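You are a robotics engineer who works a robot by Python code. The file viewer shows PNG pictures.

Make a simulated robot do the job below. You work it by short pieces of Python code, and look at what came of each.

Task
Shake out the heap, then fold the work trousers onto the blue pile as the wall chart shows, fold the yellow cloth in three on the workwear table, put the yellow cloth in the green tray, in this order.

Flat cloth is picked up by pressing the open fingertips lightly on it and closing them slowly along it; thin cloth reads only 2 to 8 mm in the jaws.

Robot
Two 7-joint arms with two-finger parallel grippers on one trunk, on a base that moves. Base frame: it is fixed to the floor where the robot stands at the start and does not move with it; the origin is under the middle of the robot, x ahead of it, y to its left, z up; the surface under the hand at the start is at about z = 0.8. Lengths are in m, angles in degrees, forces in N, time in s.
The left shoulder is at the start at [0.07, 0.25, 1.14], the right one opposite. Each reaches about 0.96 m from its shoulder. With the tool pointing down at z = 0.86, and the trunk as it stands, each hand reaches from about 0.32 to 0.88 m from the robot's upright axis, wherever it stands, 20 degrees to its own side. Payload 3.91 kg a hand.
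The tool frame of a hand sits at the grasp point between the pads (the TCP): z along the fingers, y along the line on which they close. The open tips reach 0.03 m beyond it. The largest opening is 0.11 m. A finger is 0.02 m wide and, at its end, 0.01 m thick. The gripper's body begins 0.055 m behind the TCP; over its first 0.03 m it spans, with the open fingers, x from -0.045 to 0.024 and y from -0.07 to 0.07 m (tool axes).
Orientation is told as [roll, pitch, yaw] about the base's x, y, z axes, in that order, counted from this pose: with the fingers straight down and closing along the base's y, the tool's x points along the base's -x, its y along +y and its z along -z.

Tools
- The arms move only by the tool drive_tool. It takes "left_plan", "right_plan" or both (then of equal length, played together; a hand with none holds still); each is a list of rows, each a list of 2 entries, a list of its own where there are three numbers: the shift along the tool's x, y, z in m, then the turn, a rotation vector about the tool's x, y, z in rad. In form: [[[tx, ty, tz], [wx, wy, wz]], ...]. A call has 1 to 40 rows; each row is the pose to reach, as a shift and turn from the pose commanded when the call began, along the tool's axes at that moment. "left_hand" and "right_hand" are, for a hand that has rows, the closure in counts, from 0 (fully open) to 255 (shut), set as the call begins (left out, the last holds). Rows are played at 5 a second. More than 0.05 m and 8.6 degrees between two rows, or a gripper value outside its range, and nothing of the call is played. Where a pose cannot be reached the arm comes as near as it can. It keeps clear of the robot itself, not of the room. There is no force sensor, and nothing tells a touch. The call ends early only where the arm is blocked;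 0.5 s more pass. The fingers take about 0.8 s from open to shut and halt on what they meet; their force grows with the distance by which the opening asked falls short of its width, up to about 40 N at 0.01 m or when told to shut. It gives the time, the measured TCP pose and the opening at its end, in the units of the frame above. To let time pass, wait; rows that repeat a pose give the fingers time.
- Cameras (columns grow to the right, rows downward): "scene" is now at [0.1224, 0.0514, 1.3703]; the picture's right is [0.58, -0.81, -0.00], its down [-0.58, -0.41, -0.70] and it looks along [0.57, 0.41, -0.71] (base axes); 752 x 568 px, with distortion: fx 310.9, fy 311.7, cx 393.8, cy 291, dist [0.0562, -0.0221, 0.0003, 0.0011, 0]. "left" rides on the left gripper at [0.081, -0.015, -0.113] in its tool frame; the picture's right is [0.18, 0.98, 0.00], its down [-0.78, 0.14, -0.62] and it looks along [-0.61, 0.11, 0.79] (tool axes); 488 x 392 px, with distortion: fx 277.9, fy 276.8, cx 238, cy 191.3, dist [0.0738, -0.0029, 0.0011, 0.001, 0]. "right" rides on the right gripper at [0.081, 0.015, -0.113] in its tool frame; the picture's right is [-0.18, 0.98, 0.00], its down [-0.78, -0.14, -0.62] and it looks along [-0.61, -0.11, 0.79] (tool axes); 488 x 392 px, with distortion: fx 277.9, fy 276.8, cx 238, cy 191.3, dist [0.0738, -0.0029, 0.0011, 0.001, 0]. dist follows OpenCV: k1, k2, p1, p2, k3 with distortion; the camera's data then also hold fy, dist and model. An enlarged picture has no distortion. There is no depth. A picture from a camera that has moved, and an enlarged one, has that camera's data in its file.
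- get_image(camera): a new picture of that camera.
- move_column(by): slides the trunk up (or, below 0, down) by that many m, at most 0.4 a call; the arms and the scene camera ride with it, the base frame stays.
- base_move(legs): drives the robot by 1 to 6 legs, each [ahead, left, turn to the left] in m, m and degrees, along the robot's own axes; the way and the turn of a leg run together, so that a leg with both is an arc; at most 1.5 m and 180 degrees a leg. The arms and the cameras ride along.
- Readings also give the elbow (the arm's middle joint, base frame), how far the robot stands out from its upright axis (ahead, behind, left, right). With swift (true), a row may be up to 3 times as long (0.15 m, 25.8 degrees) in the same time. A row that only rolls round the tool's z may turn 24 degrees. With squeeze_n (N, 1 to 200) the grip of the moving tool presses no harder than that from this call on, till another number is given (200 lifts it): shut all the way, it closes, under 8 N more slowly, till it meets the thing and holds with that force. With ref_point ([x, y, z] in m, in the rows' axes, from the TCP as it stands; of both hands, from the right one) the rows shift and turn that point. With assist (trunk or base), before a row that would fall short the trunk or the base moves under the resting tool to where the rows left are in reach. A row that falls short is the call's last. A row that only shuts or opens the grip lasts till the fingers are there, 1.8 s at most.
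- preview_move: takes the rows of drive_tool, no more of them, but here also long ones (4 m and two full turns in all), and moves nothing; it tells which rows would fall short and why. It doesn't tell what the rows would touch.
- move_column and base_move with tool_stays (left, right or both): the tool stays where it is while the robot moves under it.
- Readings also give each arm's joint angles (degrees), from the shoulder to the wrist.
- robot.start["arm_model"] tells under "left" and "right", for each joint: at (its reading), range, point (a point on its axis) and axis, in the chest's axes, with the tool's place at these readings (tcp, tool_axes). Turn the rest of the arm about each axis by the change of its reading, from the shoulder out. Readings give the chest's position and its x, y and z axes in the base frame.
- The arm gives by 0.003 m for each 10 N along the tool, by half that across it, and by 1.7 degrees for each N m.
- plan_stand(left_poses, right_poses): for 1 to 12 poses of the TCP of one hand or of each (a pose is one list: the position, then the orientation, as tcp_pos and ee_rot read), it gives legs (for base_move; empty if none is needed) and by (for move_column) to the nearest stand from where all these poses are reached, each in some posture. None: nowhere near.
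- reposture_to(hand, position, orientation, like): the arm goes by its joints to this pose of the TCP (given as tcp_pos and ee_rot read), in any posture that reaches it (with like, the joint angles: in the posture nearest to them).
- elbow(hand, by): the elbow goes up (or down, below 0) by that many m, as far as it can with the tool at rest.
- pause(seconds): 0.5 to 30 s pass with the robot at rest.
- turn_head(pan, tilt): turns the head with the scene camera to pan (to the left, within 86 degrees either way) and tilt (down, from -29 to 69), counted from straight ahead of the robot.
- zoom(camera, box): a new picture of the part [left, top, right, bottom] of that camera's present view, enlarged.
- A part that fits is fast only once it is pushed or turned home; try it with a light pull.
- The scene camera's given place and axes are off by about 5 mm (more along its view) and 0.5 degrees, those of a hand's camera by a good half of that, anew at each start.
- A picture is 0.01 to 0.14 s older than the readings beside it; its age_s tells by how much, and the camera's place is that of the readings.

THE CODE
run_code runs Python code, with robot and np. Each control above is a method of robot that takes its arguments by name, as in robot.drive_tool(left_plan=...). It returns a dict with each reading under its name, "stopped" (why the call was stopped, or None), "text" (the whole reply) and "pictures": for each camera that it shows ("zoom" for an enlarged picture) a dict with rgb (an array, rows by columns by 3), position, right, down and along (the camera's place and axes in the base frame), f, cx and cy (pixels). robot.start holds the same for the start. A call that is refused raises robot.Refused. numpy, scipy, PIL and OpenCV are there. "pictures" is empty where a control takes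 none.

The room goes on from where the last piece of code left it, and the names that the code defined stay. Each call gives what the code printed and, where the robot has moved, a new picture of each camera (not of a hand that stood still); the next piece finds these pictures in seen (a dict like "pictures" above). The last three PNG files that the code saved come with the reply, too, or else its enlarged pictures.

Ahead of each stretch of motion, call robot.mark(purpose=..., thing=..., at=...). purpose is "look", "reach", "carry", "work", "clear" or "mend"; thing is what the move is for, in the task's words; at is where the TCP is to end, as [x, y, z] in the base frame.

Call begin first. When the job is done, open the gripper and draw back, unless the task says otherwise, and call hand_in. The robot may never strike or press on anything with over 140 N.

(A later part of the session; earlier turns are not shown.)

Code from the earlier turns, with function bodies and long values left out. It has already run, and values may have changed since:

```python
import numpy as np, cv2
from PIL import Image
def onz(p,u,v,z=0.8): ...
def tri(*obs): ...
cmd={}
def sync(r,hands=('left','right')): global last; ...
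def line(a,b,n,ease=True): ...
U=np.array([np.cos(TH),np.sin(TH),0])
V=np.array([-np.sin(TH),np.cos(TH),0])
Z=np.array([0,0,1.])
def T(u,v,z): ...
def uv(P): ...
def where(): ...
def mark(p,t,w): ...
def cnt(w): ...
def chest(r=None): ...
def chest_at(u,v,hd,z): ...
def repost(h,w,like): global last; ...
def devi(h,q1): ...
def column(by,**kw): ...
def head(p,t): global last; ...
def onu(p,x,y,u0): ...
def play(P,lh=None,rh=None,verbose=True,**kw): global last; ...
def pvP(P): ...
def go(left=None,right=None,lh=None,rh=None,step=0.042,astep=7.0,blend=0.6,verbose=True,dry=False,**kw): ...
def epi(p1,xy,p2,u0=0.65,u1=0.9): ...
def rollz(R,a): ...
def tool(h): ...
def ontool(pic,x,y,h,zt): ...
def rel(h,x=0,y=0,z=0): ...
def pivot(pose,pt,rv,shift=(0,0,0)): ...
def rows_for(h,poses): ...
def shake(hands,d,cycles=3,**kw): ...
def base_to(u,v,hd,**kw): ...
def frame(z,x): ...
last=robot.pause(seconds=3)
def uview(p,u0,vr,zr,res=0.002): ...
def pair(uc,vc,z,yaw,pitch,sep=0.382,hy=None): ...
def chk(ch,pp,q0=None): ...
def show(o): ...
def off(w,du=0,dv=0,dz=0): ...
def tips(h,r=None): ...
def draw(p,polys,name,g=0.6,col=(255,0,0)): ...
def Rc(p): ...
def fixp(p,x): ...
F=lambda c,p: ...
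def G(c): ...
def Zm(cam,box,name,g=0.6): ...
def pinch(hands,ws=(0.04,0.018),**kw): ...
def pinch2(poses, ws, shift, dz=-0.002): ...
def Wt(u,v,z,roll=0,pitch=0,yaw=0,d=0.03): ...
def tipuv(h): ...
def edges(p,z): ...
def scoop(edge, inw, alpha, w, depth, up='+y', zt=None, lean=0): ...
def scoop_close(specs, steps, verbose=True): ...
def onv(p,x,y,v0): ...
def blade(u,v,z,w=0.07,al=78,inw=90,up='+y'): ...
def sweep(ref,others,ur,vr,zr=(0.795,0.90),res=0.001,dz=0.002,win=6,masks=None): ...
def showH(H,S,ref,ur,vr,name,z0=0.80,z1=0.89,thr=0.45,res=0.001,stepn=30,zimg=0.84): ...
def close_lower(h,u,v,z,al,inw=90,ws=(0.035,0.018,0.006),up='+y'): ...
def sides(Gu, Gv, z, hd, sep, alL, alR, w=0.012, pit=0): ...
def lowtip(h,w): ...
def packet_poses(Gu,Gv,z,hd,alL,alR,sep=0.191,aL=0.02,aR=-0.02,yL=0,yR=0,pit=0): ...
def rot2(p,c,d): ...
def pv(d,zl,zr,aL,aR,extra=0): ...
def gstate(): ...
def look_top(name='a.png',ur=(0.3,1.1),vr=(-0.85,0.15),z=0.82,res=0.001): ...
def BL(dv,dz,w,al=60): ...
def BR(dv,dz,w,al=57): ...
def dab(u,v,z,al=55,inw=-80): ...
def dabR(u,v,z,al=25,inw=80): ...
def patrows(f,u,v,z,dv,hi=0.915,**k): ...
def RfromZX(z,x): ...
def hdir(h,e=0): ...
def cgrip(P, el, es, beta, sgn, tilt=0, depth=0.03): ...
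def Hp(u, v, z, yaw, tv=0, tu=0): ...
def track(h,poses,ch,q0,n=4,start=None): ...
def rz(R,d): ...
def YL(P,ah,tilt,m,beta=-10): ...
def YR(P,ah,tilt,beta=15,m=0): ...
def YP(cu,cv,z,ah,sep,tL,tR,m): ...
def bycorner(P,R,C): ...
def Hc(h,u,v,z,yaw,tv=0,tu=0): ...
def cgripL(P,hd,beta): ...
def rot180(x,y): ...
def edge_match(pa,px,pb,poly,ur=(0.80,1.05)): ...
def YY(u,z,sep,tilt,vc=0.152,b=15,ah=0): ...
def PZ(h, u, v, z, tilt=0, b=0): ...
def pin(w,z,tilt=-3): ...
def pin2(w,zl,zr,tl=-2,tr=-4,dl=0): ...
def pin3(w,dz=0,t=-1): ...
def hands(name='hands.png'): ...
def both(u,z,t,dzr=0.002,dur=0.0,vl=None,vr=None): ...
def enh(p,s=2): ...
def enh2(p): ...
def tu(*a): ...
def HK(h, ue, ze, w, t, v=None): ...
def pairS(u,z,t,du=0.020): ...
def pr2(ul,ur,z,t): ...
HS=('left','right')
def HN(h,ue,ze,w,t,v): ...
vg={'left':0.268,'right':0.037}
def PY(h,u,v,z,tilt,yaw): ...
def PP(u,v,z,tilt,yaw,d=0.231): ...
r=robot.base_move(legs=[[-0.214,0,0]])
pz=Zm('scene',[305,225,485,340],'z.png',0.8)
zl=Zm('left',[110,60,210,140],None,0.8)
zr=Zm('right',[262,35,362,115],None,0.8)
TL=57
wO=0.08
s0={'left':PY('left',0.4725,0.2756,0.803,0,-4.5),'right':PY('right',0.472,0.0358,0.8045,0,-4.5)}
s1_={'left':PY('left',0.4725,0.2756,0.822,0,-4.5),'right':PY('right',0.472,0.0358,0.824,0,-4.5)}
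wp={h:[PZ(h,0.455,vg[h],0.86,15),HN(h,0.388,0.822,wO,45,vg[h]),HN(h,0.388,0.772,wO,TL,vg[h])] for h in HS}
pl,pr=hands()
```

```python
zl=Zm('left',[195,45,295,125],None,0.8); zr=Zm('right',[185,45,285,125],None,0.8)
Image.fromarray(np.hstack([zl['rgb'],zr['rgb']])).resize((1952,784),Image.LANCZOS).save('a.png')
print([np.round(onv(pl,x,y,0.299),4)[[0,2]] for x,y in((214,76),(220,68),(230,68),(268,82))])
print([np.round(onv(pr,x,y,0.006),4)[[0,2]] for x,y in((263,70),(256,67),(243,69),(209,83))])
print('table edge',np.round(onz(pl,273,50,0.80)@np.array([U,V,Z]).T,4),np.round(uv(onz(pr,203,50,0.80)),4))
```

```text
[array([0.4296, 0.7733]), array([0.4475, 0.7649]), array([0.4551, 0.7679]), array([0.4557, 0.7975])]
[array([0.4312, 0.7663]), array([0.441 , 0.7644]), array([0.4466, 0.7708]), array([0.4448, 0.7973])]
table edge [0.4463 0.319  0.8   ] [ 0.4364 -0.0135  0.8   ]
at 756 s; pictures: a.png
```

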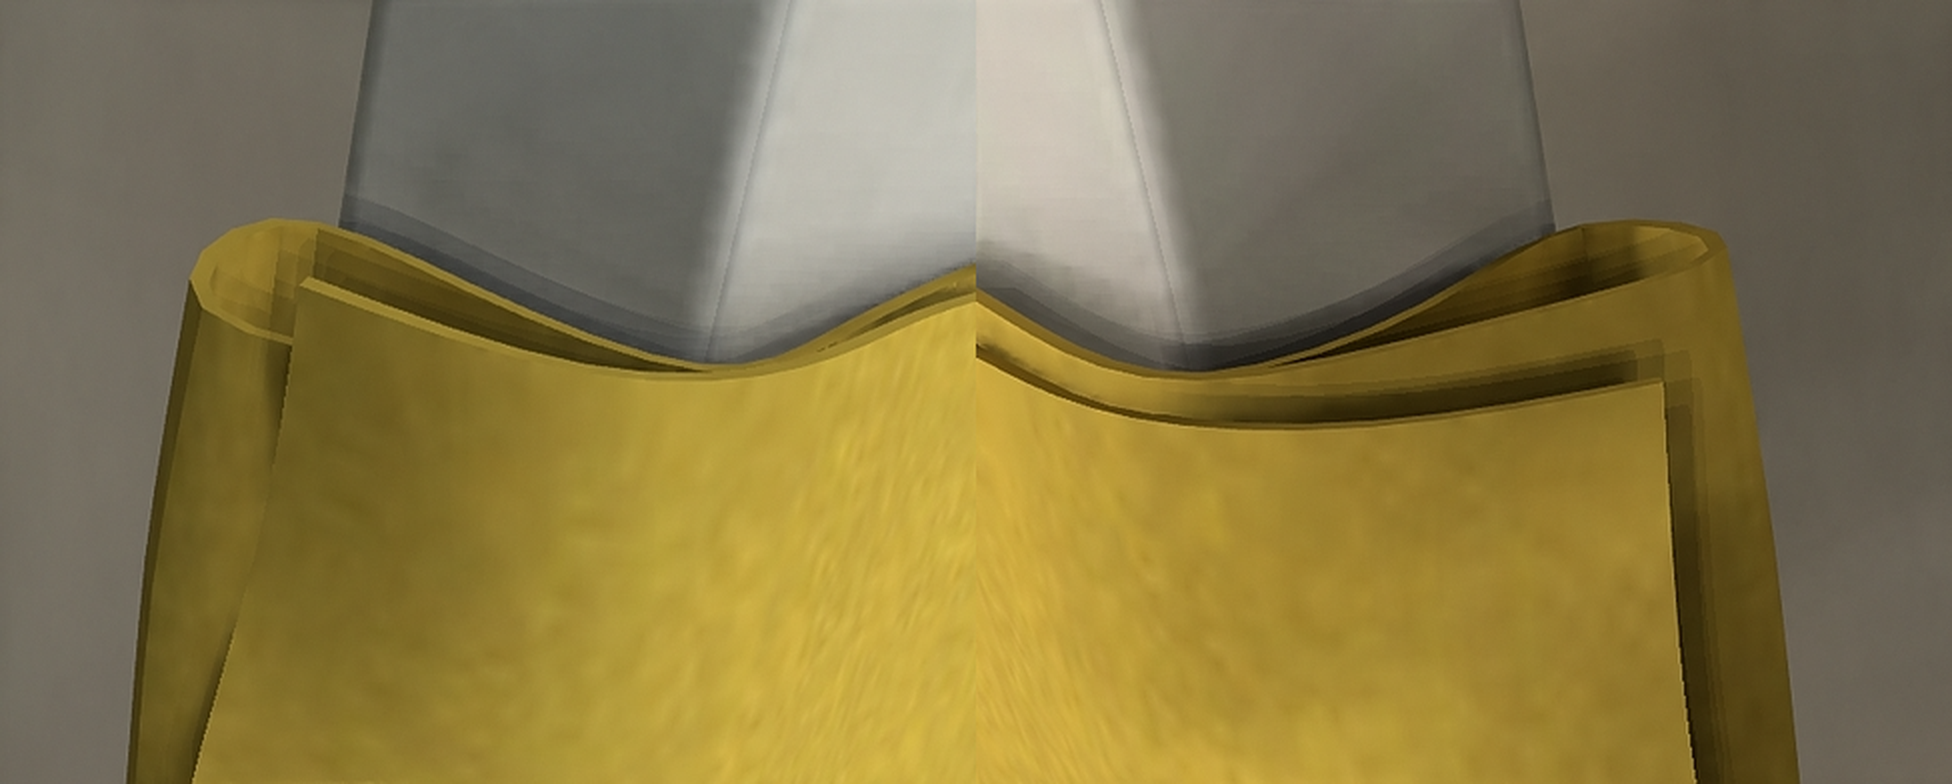

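```python
pz=Zm('scene',[305,240,485,330],'z.png',0.8)
for nm,p,pts,vs in (('L',zl,[(95,140),(140,110),(172,116),(152,141),(355,182)],(0.296,0.299,0.302)),('R',zr,[(375,122),(330,110),(285,118),(343,191),(100,187)],(0.003,0.006,0.009))):
    for v in vs: print(nm,v,[np.round(onv(p,x,y,v),4)[[0,2]].tolist() for x,y in pts])
print('slab L',[np.round(onu(zl,x,y,0.447),4) for x,y in((170,112),(187,5),(353,175),(395,5))])
print('slab R',[np.round(onu(zr,x,y,0.447),4) for x,y in((289,112),(272,5),(104,175),(63,5))])
```

```text
L 0.296 [[0.4421, 0.7647], [0.4609, 0.759], [0.4636, 0.7629], [0.45, 0.7687], [0.4646, 0.7936]]
L 0.299 [[0.4333, 0.7708], [0.4511, 0.7653], [0.4536, 0.7691], [0.4408, 0.7745], [0.4546, 0.798]]
L 0.302 [[0.4246, 0.7768], [0.4413, 0.7717], [0.4437, 0.7752], [0.4316, 0.7803], [0.4446, 0.8025]]
R 0.003 [[0.423, 0.7726], [0.433, 0.7722], [0.4362, 0.7768], [0.4066, 0.7892], [0.4365, 0.8034]]
R 0.006 [[0.4319, 0.7665], [0.4424, 0.766], [0.4459, 0.7709], [0.4145, 0.7841], [0.4462, 0.7991]]
R 0.009 [[0.4407, 0.7603], [0.4519, 0.7597], [0.4556, 0.765], [0.4223, 0.7789], [0.4559, 0.7949]]
slab L [array([0.447 , 0.3014, 0.7727]), array([0.447 , 0.3145, 0.7728]), array([0.447 , 0.302 , 0.8009]), array([0.447 , 0.3217, 0.8011])]
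slab R [array([0.447 , 0.0058, 0.7695]), array([ 0.447 , -0.0073,  0.7695]), array([0.447 , 0.0051, 0.7979]), array([ 0.447 , -0.0146,  0.7978])]
at 756 s; pictures: z.png
```

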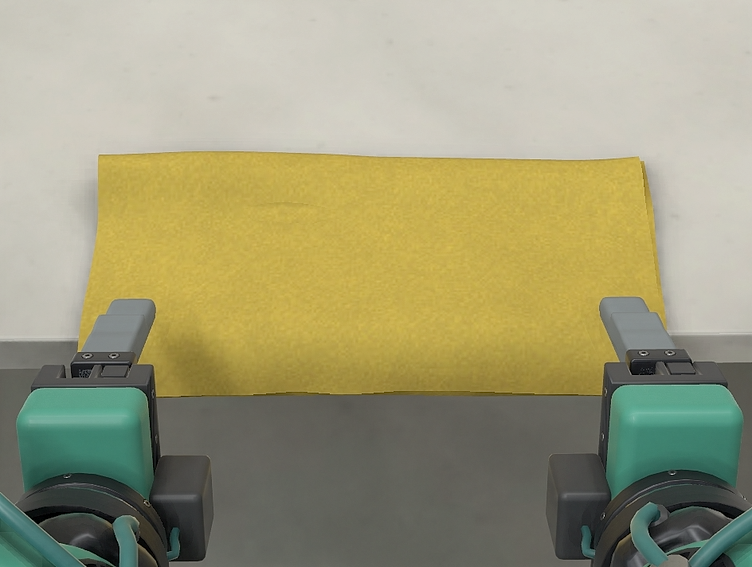

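```python
TL=74
dzh={'left':-0.0015,'right':0.0005}
def SC(ue,ze,w,t=None): return {h:HN(h,ue,ze+dzh[h],w,TL if t is None else t,vg[h]) for h in HS}
a1=SC(0.405,0.752,wO,68); a2=SC(0.453,0.750,wO); a3=SC(0.446,0.759,wO); a4=SC(0.440,0.769,wO); a5=SC(0.437,0.780,wO)
for h in HS:
    for o in track(h,[a[h] for a in (a1,a2,a5)],chest(),last[h+'_joint angles'],3,cmd[h]): print('  ',h,np.round(o[0]),o[1],o[2],o[3])
mark('reach','yellow cloth',a2['right'])
go(left=[a1['left'],a2['left']],right=[a1['right'],a2['right']],step=0.018,astep=5)
pl,pr=hands()
```

```text
left [  82.   18. -141.  131.   -5. -108.   46.] 0.0 0.0 [0.4  0.51 1.07]
   left [  83.   18. -142.  124.   -8. -106.   47.] 0.0 0.0 [0.41 0.51 1.08]
   left [  85.   18. -141.  130.   -7. -109.   46.] 0.0 0.0 [0.41 0.51 1.1 ]
   right [  74.   26. -131.  131.  -13. -107.   33.] 0.0 0.0 [ 0.37 -0.26  1.03]
   right [  75.   26. -132.  125.  -16. -104.   35.] 0.0 0.0 [ 0.38 -0.26  1.03]
   right [  77.   26. -131.  130.  -15. -107.   33.] 0.0 0.0 [ 0.38 -0.26  1.05]
base uv [-0.0467  0.1554] hd -0.2 chest z 1.1427
  left uvz [0.4344 0.2684 0.7963] rpy(table) [ 73.8   0.1 -90.2] w 0.0796 q [71.7, 28.3, -128.1, 124.9, -19.4, -102.6, 30.5]
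  right uvz [0.4346 0.0355 0.7961] rpy(table) [-74.2   0.1  90.1] w 0.0798 q [64.7, 32.6, -120.4, 124.7, -24.8, -99.4, 23.4]
  err {'left': [-0.0008, 0.0004, 0.0011], 'right': [-0.0006, -0.0015, -0.0011]} t 757.1
at 757 s; pictures: scene, right, left, hands.png
```

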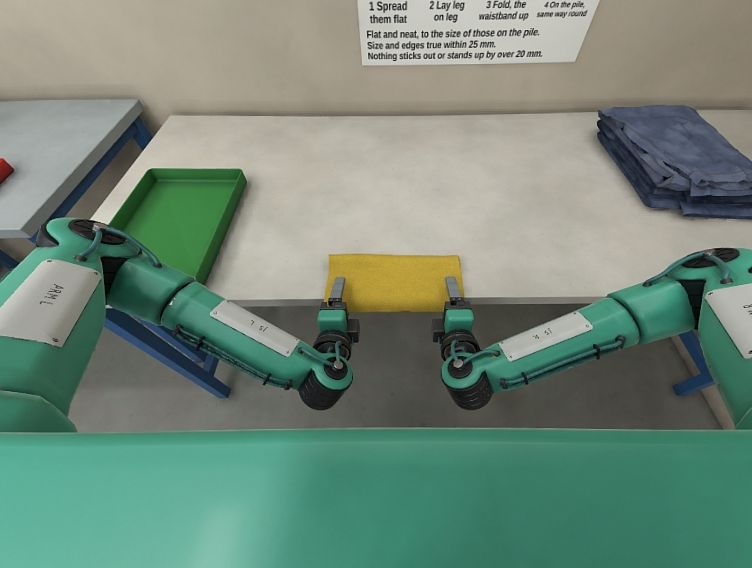

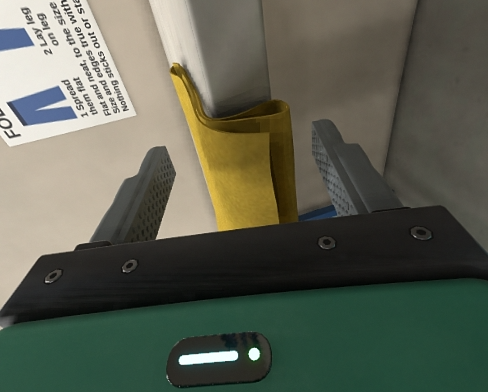

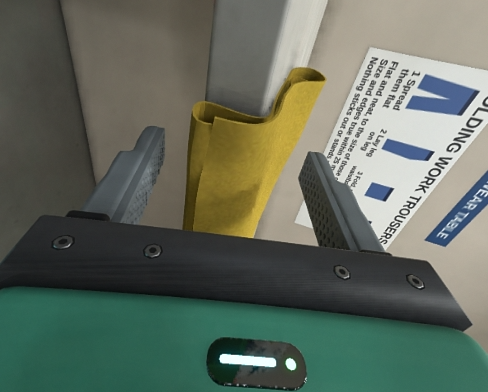

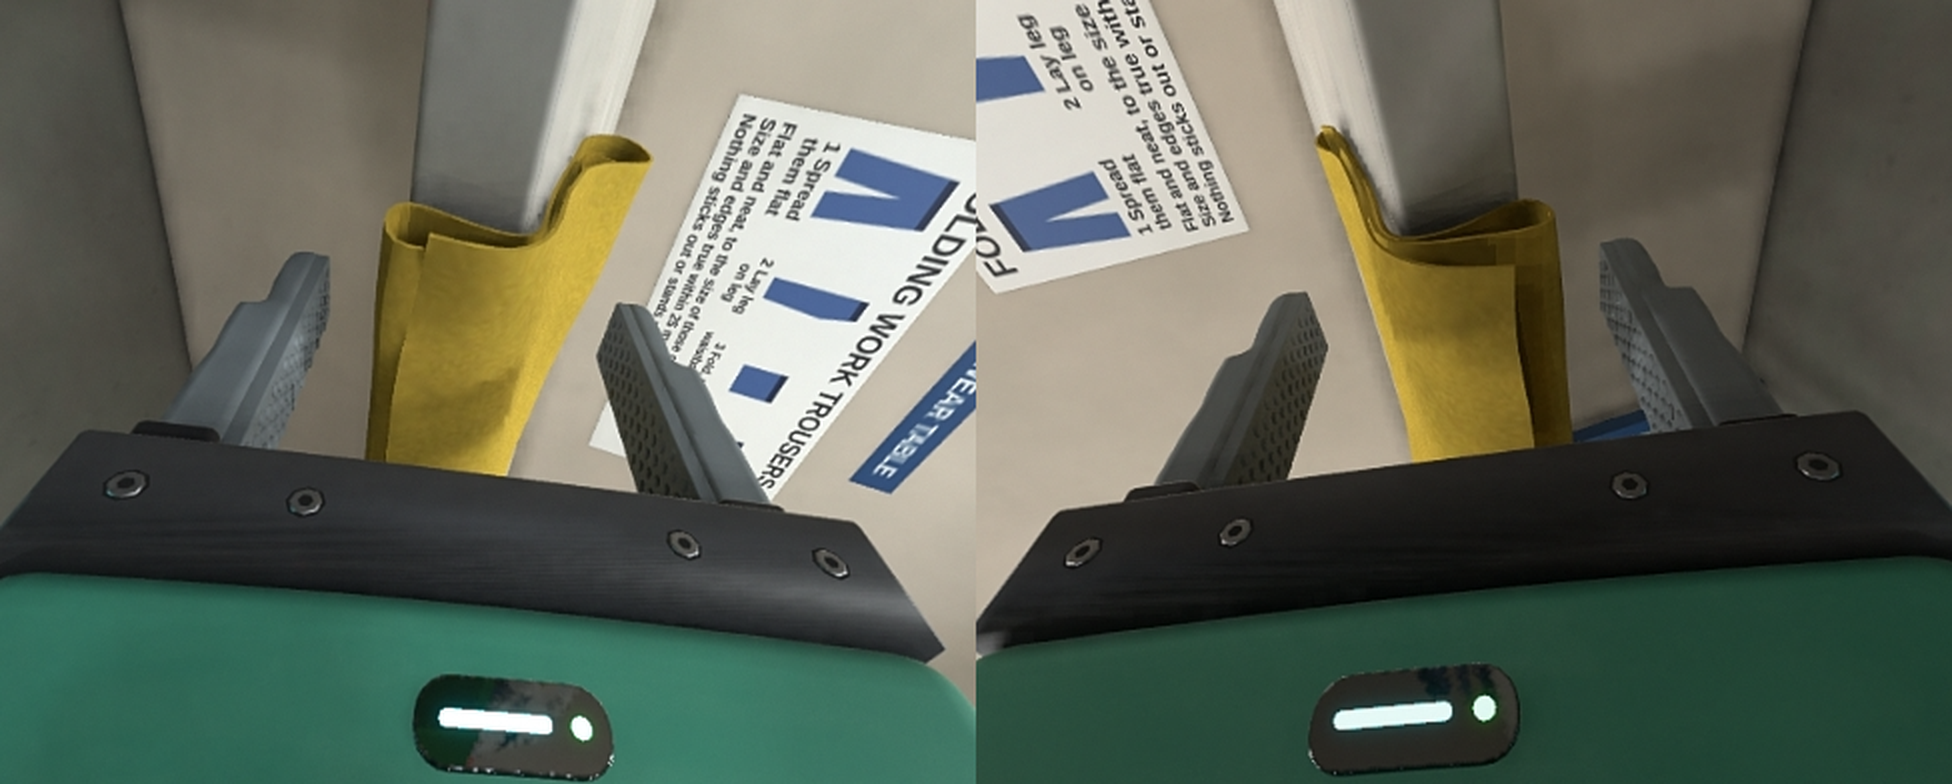

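```python
st=[SC(0.453,0.758,wO),SC(0.446,0.764,wO),SC(0.440,0.772,wO),SC(0.4365,0.781,wO)]
mark('reach','yellow cloth',st[-1]['right'])
P={h:[] for h in HS}
for h in HS:
    prev=cmd[h]
    for s in st: P[h]+=line(prev,s[h],2,False); prev=s[h]
play(P)
pl,pr=hands()
```

```text
base uv [-0.0467  0.1554] hd -0.2 chest z 1.1411
  left uvz [0.4177 0.268  0.8272] rpy(table) [ 73.7   0.1 -90.2] w 0.0796 q [64.9, 33.7, -117.7, 130.8, -23.8, -103.0, 19.1]
  right uvz [0.4175 0.0369 0.8275] rpy(table) [-74.2   0.1  90.1] w 0.0798 q [66.2, 33.2, -119.3, 130.7, -23.6, -103.3, 20.4]
  err {'left': [-0.001, -0.0, 0.001], 'right': [-0.0012, -0.0001, -0.0007]} t 759.1
at 759 s; pictures: scene, right, left, hands.png
```

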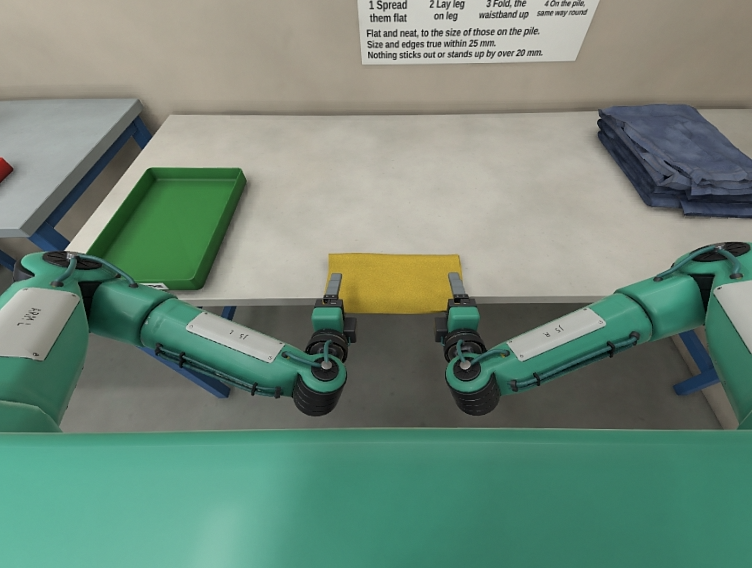

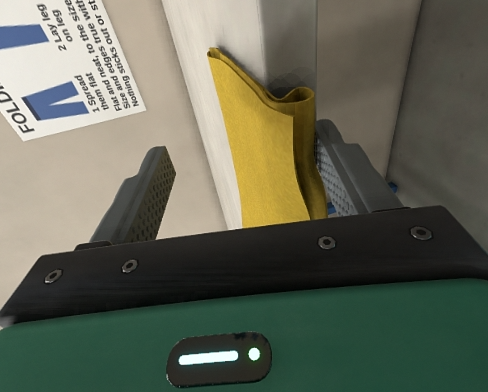

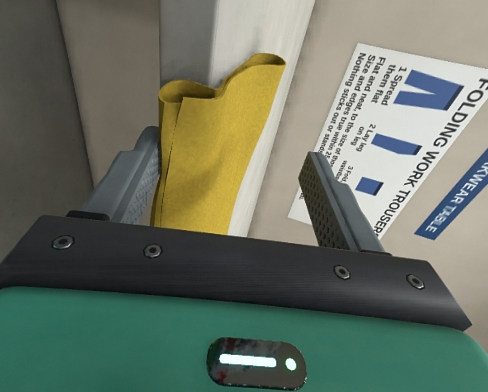

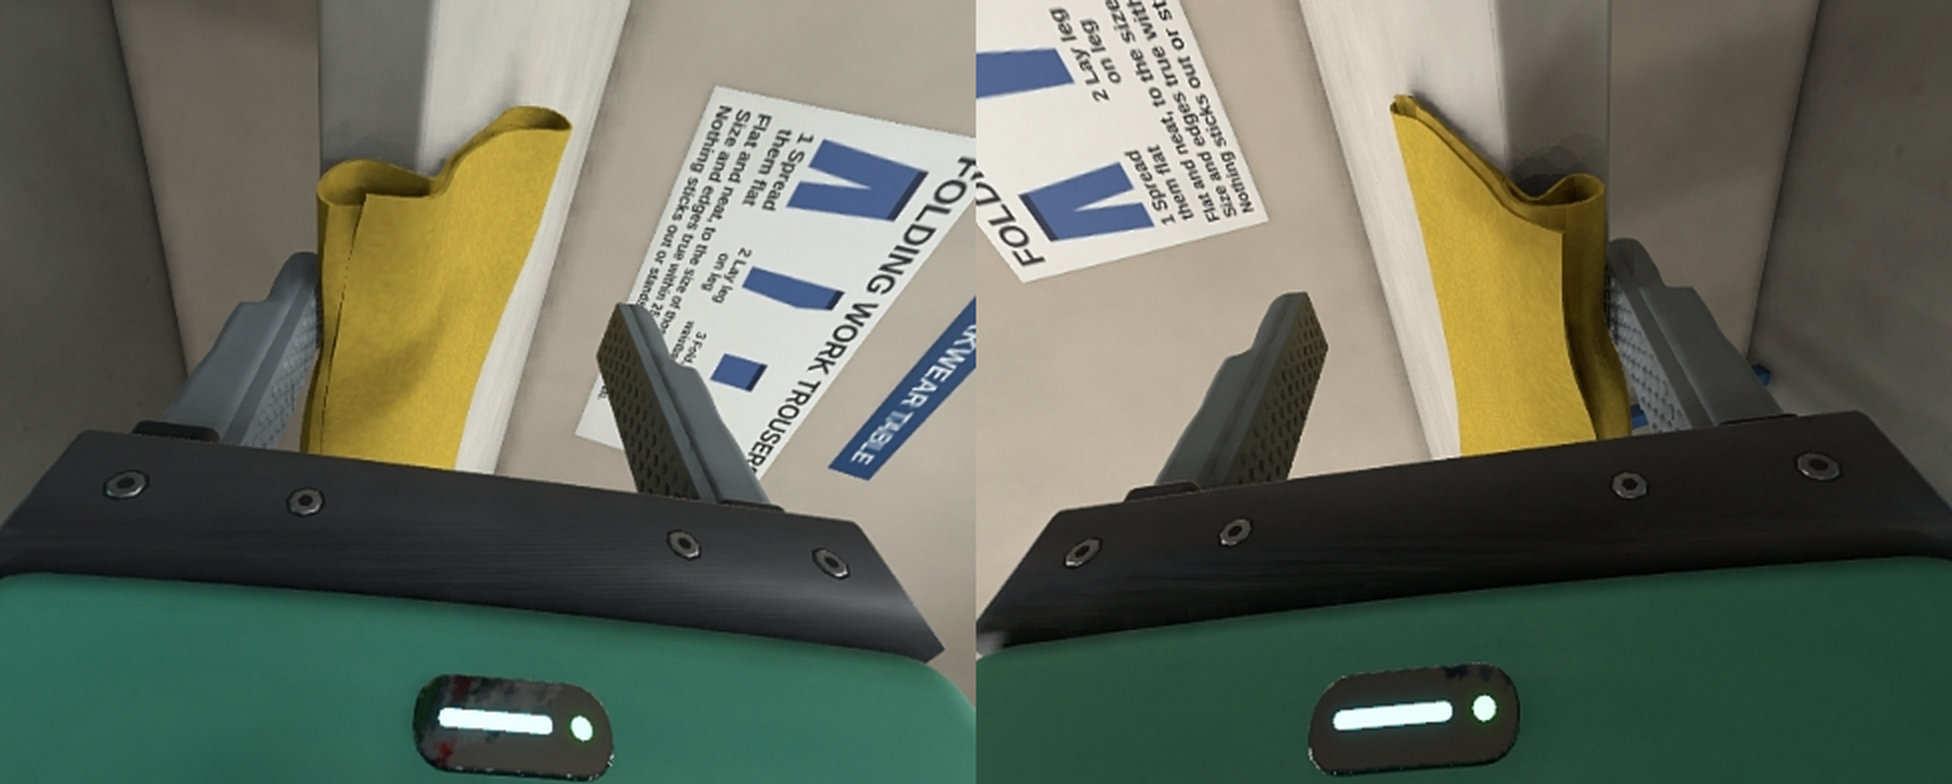

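```python
for ue,ze,w in ((0.437,0.789,0.06),(0.4385,0.795,0.042),(0.4405,0.799,0.028)):
    s=SC(ue,ze,w); play({h:line(cmd[h],s[h],2,False) for h in HS},cnt(w),cnt(w),verbose=(w<0.03))
pl,pr=hands()
pz=Zm('scene',[305,240,485,330],'z.png',0.8)
```

```text
base uv [-0.0467  0.1554] hd -0.2 chest z 1.1416
  left uvz [0.4144 0.2683 0.8211] rpy(table) [ 74.1   0.  -90.3] w 0.0276 q [63.9, 33.4, -118.4, 130.2, -25.3, -103.2, 19.5]
  right uvz [0.4154 0.0368 0.8198] rpy(table) [-73.9   0.1  90.1] w 0.0274 q [63.8, 33.9, -118.1, 130.0, -25.3, -102.4, 19.4]
  err {'left': [-0.0011, 0.0003, 0.0019], 'right': [-0.0001, -0.0002, -0.0014]} t 761.6
at 762 s; pictures: scene, right, left, hands.png, z.png
```

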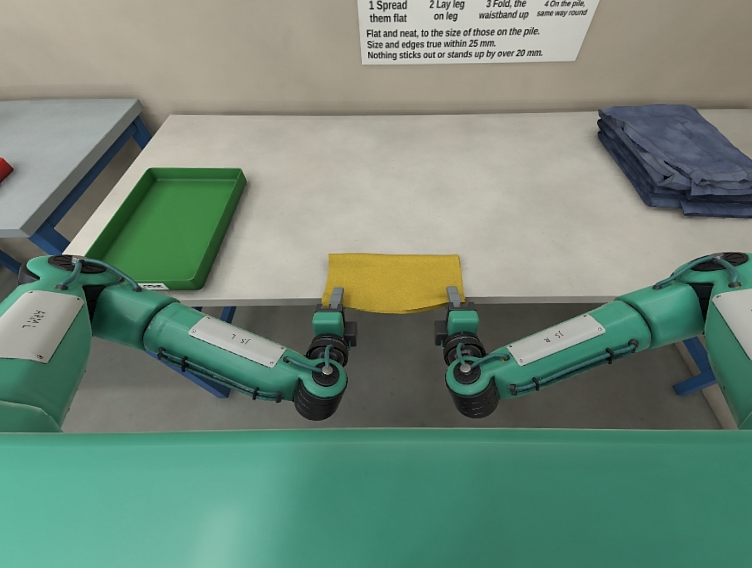

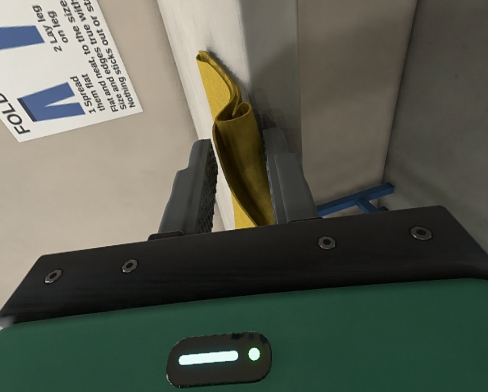

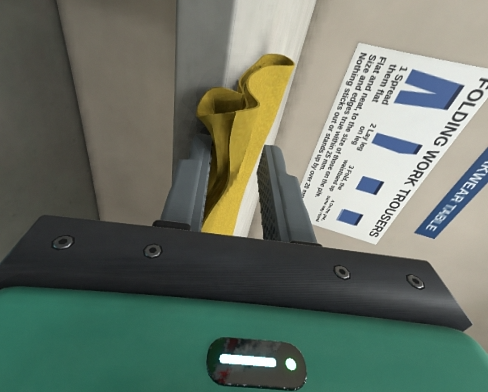

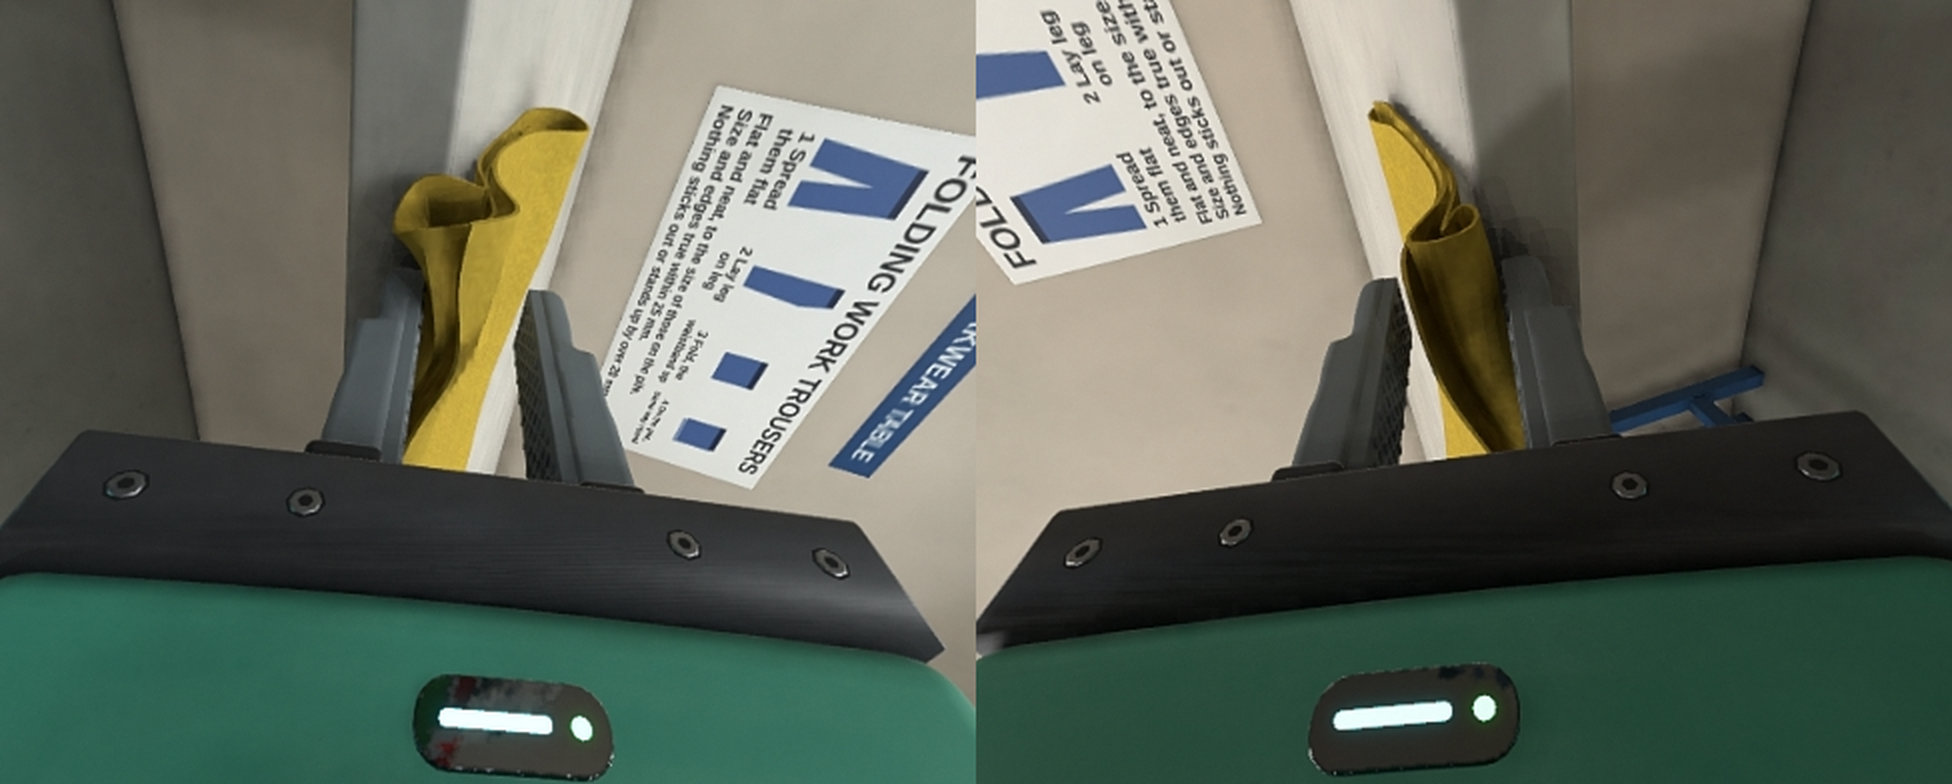

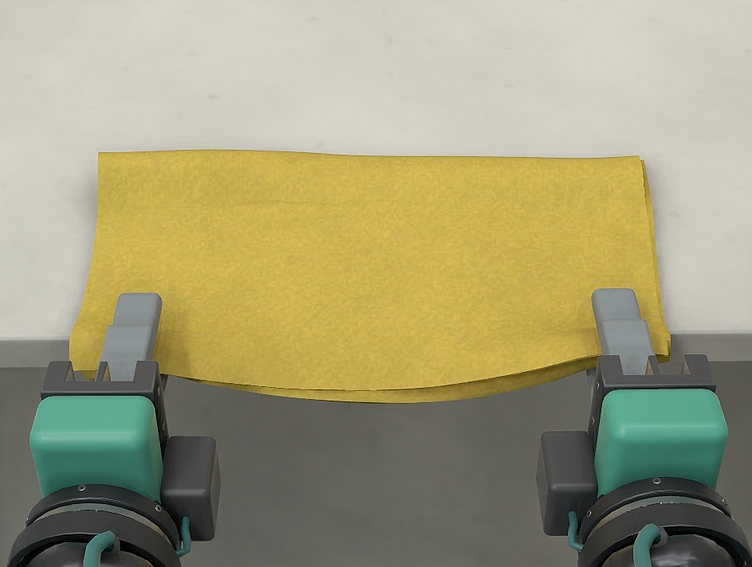

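```python
s=SC(0.4408,0.8005,0.016); play({h:line(cmd[h],s[h],1,False) for h in HS},cnt(0.016),cnt(0.016),verbose=False)
s=SC(0.4408,0.802,0.005); play({h:line(cmd[h],s[h],1,False)+[s[h]]*2 for h in HS},255,255)
pl,pr=hands()
pz=Zm('scene',[305,240,485,330],'z.png',0.8)
```

```text
base uv [-0.0467  0.1554] hd -0.2 chest z 1.1419
  left uvz [0.4092 0.2673 0.8121] rpy(table) [ 73.9   0.1 -90.4] w 0.0039 q [61.9, 33.7, -117.8, 129.5, -26.7, -102.8, 19.0]
  right uvz [0.4129 0.0369 0.8117] rpy(table) [-74.3   0.2  90.2] w 0.0047 q [62.8, 33.5, -118.7, 129.1, -26.6, -102.5, 19.8]
  err {'left': [-0.0035, -0.0007, 0.0009], 'right': [0.0003, -0.0001, -0.0015]} t 764.5
at 764 s; pictures: scene, right, left, hands.png, z.png
```

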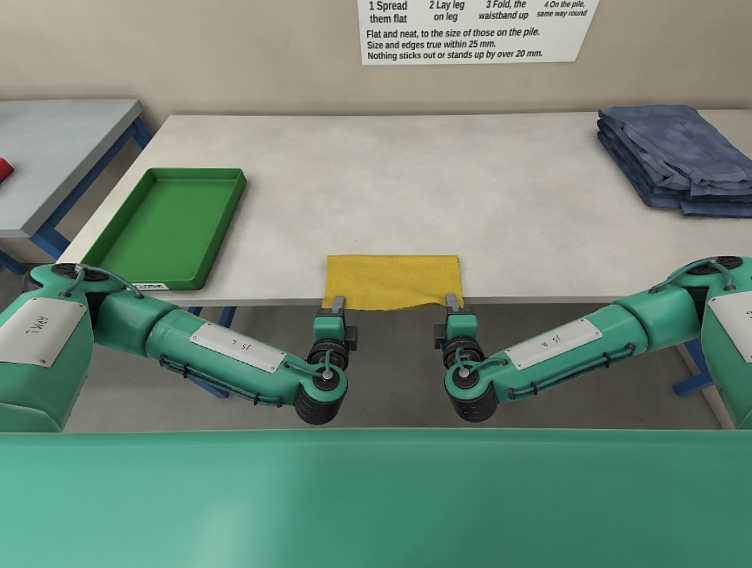

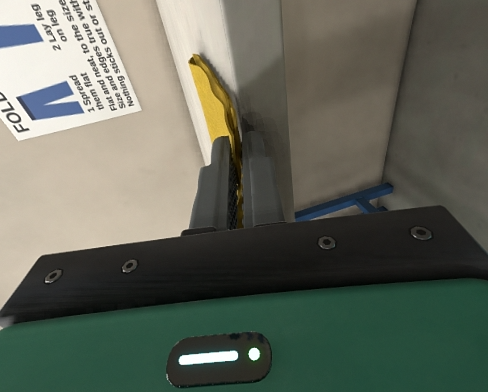

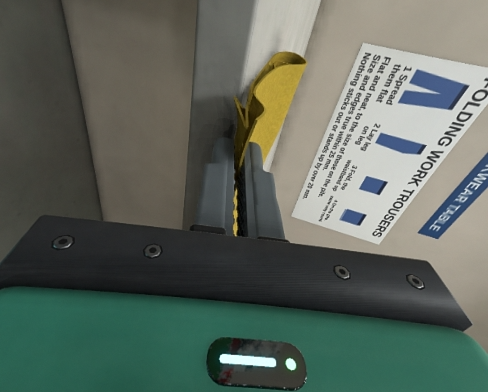

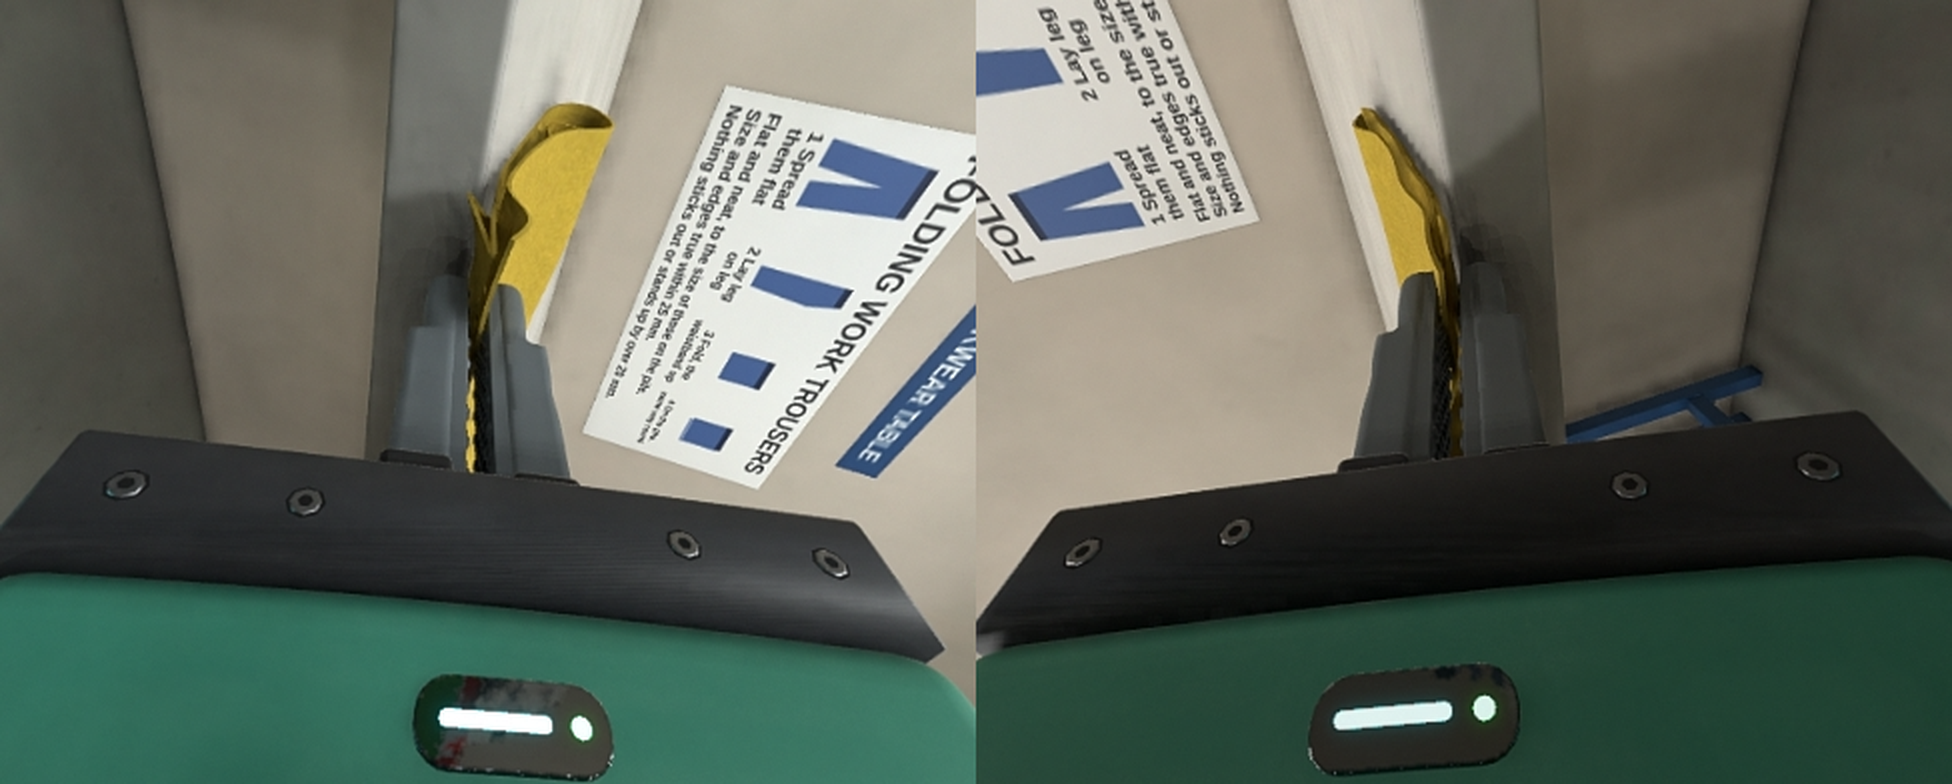

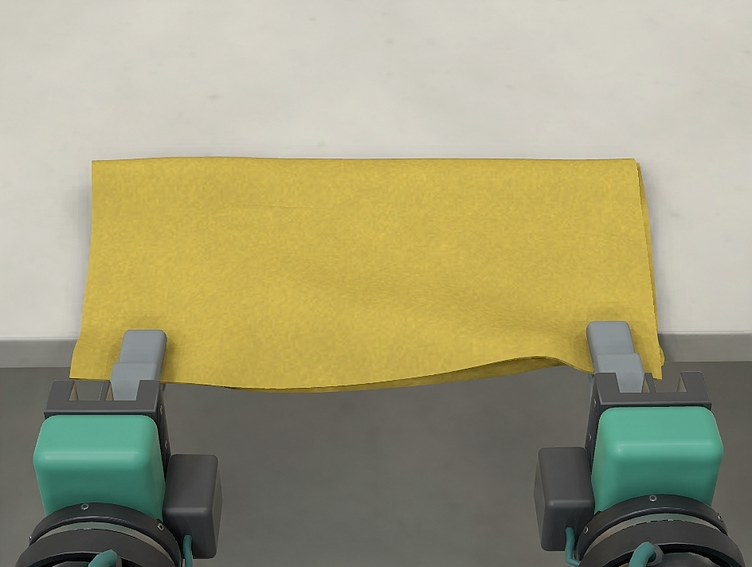

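```python
cv=0.1525
ups=[PP(0.436,cv,0.818,68,0,0.231),PP(0.452,cv,0.862,46,0,0.232),PP(0.495,cv,0.908,22,0,0.2325),PP(0.54,cv,0.945,6,0,0.2325),PP(0.55,cv,1.015,0,0,0.2325)]
mark('carry','yellow cloth',ups[-1]['right'])
go(left=[p['left'] for p in ups],right=[p['right'] for p in ups],step=0.025,astep=6)
pl,pr=hands()
pz=Zm('scene',[280,150,510,323],'z.png',0.8)
```

```text
base uv [-0.0467  0.1554] hd -0.2 chest z 1.1545
  left uvz [0.5484 0.2701 1.0465] rpy(table) [  0.1  -0.1 -90.2] w 0.0033 q [90.5, 31.0, -78.2, 96.9, 91.6, -101.7, -23.9]
  right uvz [0.5514 0.0354 1.0436] rpy(table) [-0.2 -0.3 90.3] w 0.0043 q [90.1, 30.8, -77.8, 96.3, 91.1, -101.9, -24.9]
  err {'left': [-0.0016, 0.0014, 0.0015], 'right': [0.0014, -0.0008, -0.0014]} t 768.9
at 769 s; pictures: scene, right, left, hands.png, z.png
```

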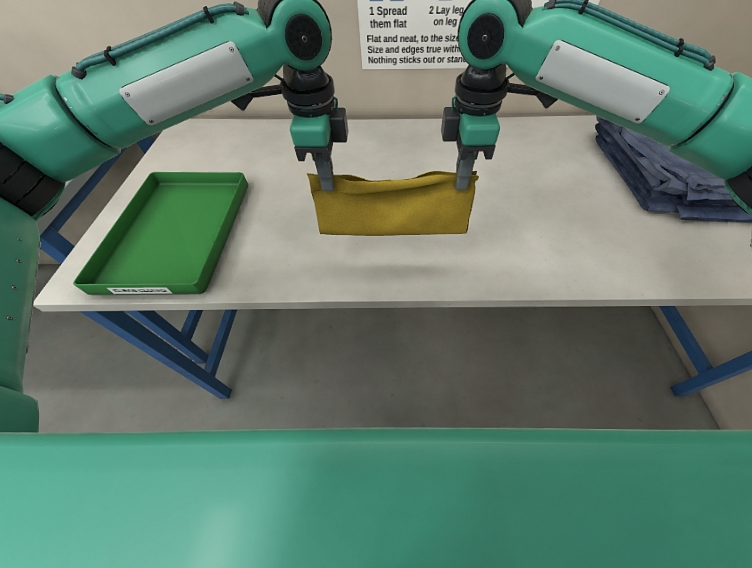

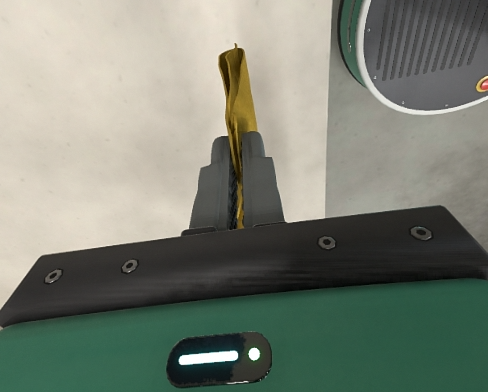

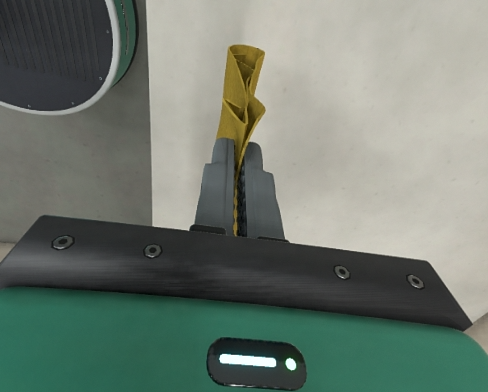

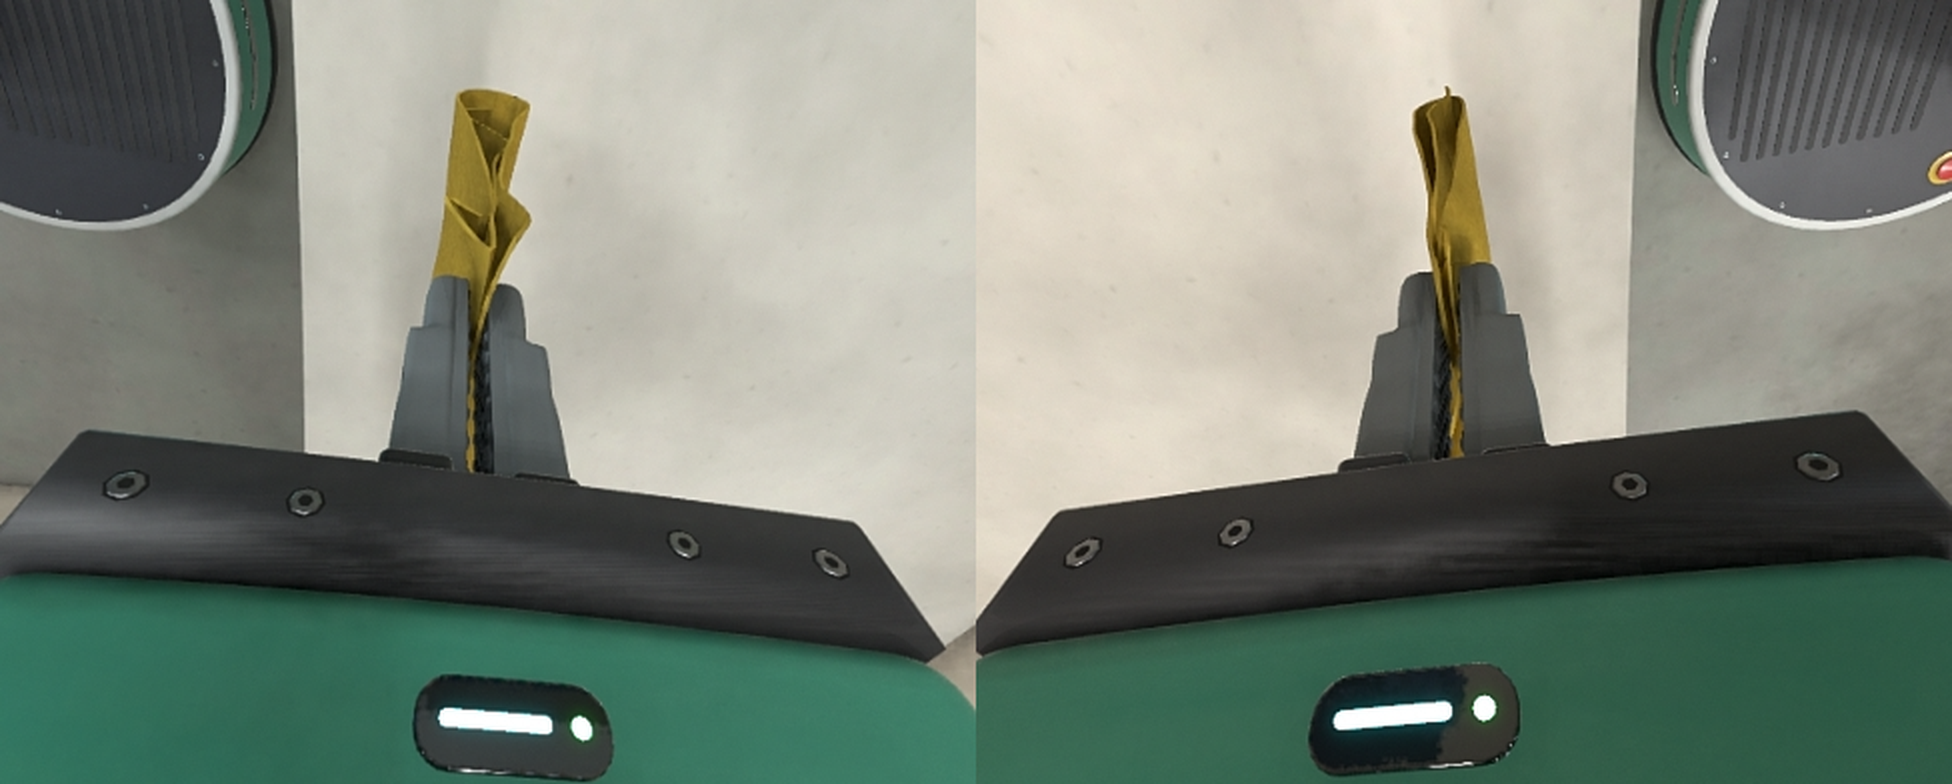

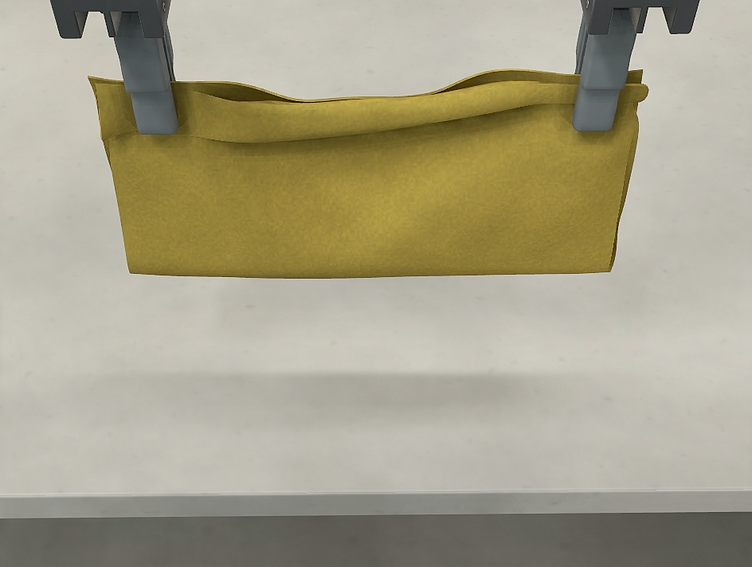

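```python
zl=Zm('left',[170,35,320,185],None,0.8); zr=Zm('right',[160,35,310,185],None,0.8)
a=np.hstack([zl['rgb'],zr['rgb']]); Image.fromarray(np.clip((a/255.)**0.6*255,0,255).astype(np.uint8)).resize((1952,784),Image.LANCZOS).save('a.png')
s1=Zm('scene',[298,160,378,220],None); s2=Zm('scene',[410,158,490,218],None)
a=np.hstack([s1['rgb'],s2['rgb']]); Image.fromarray(np.clip((a/255.)**0.6*255,0,255).astype(np.uint8)).save('b.png')
```

```text
at 769 s; pictures: a.png, b.png
```

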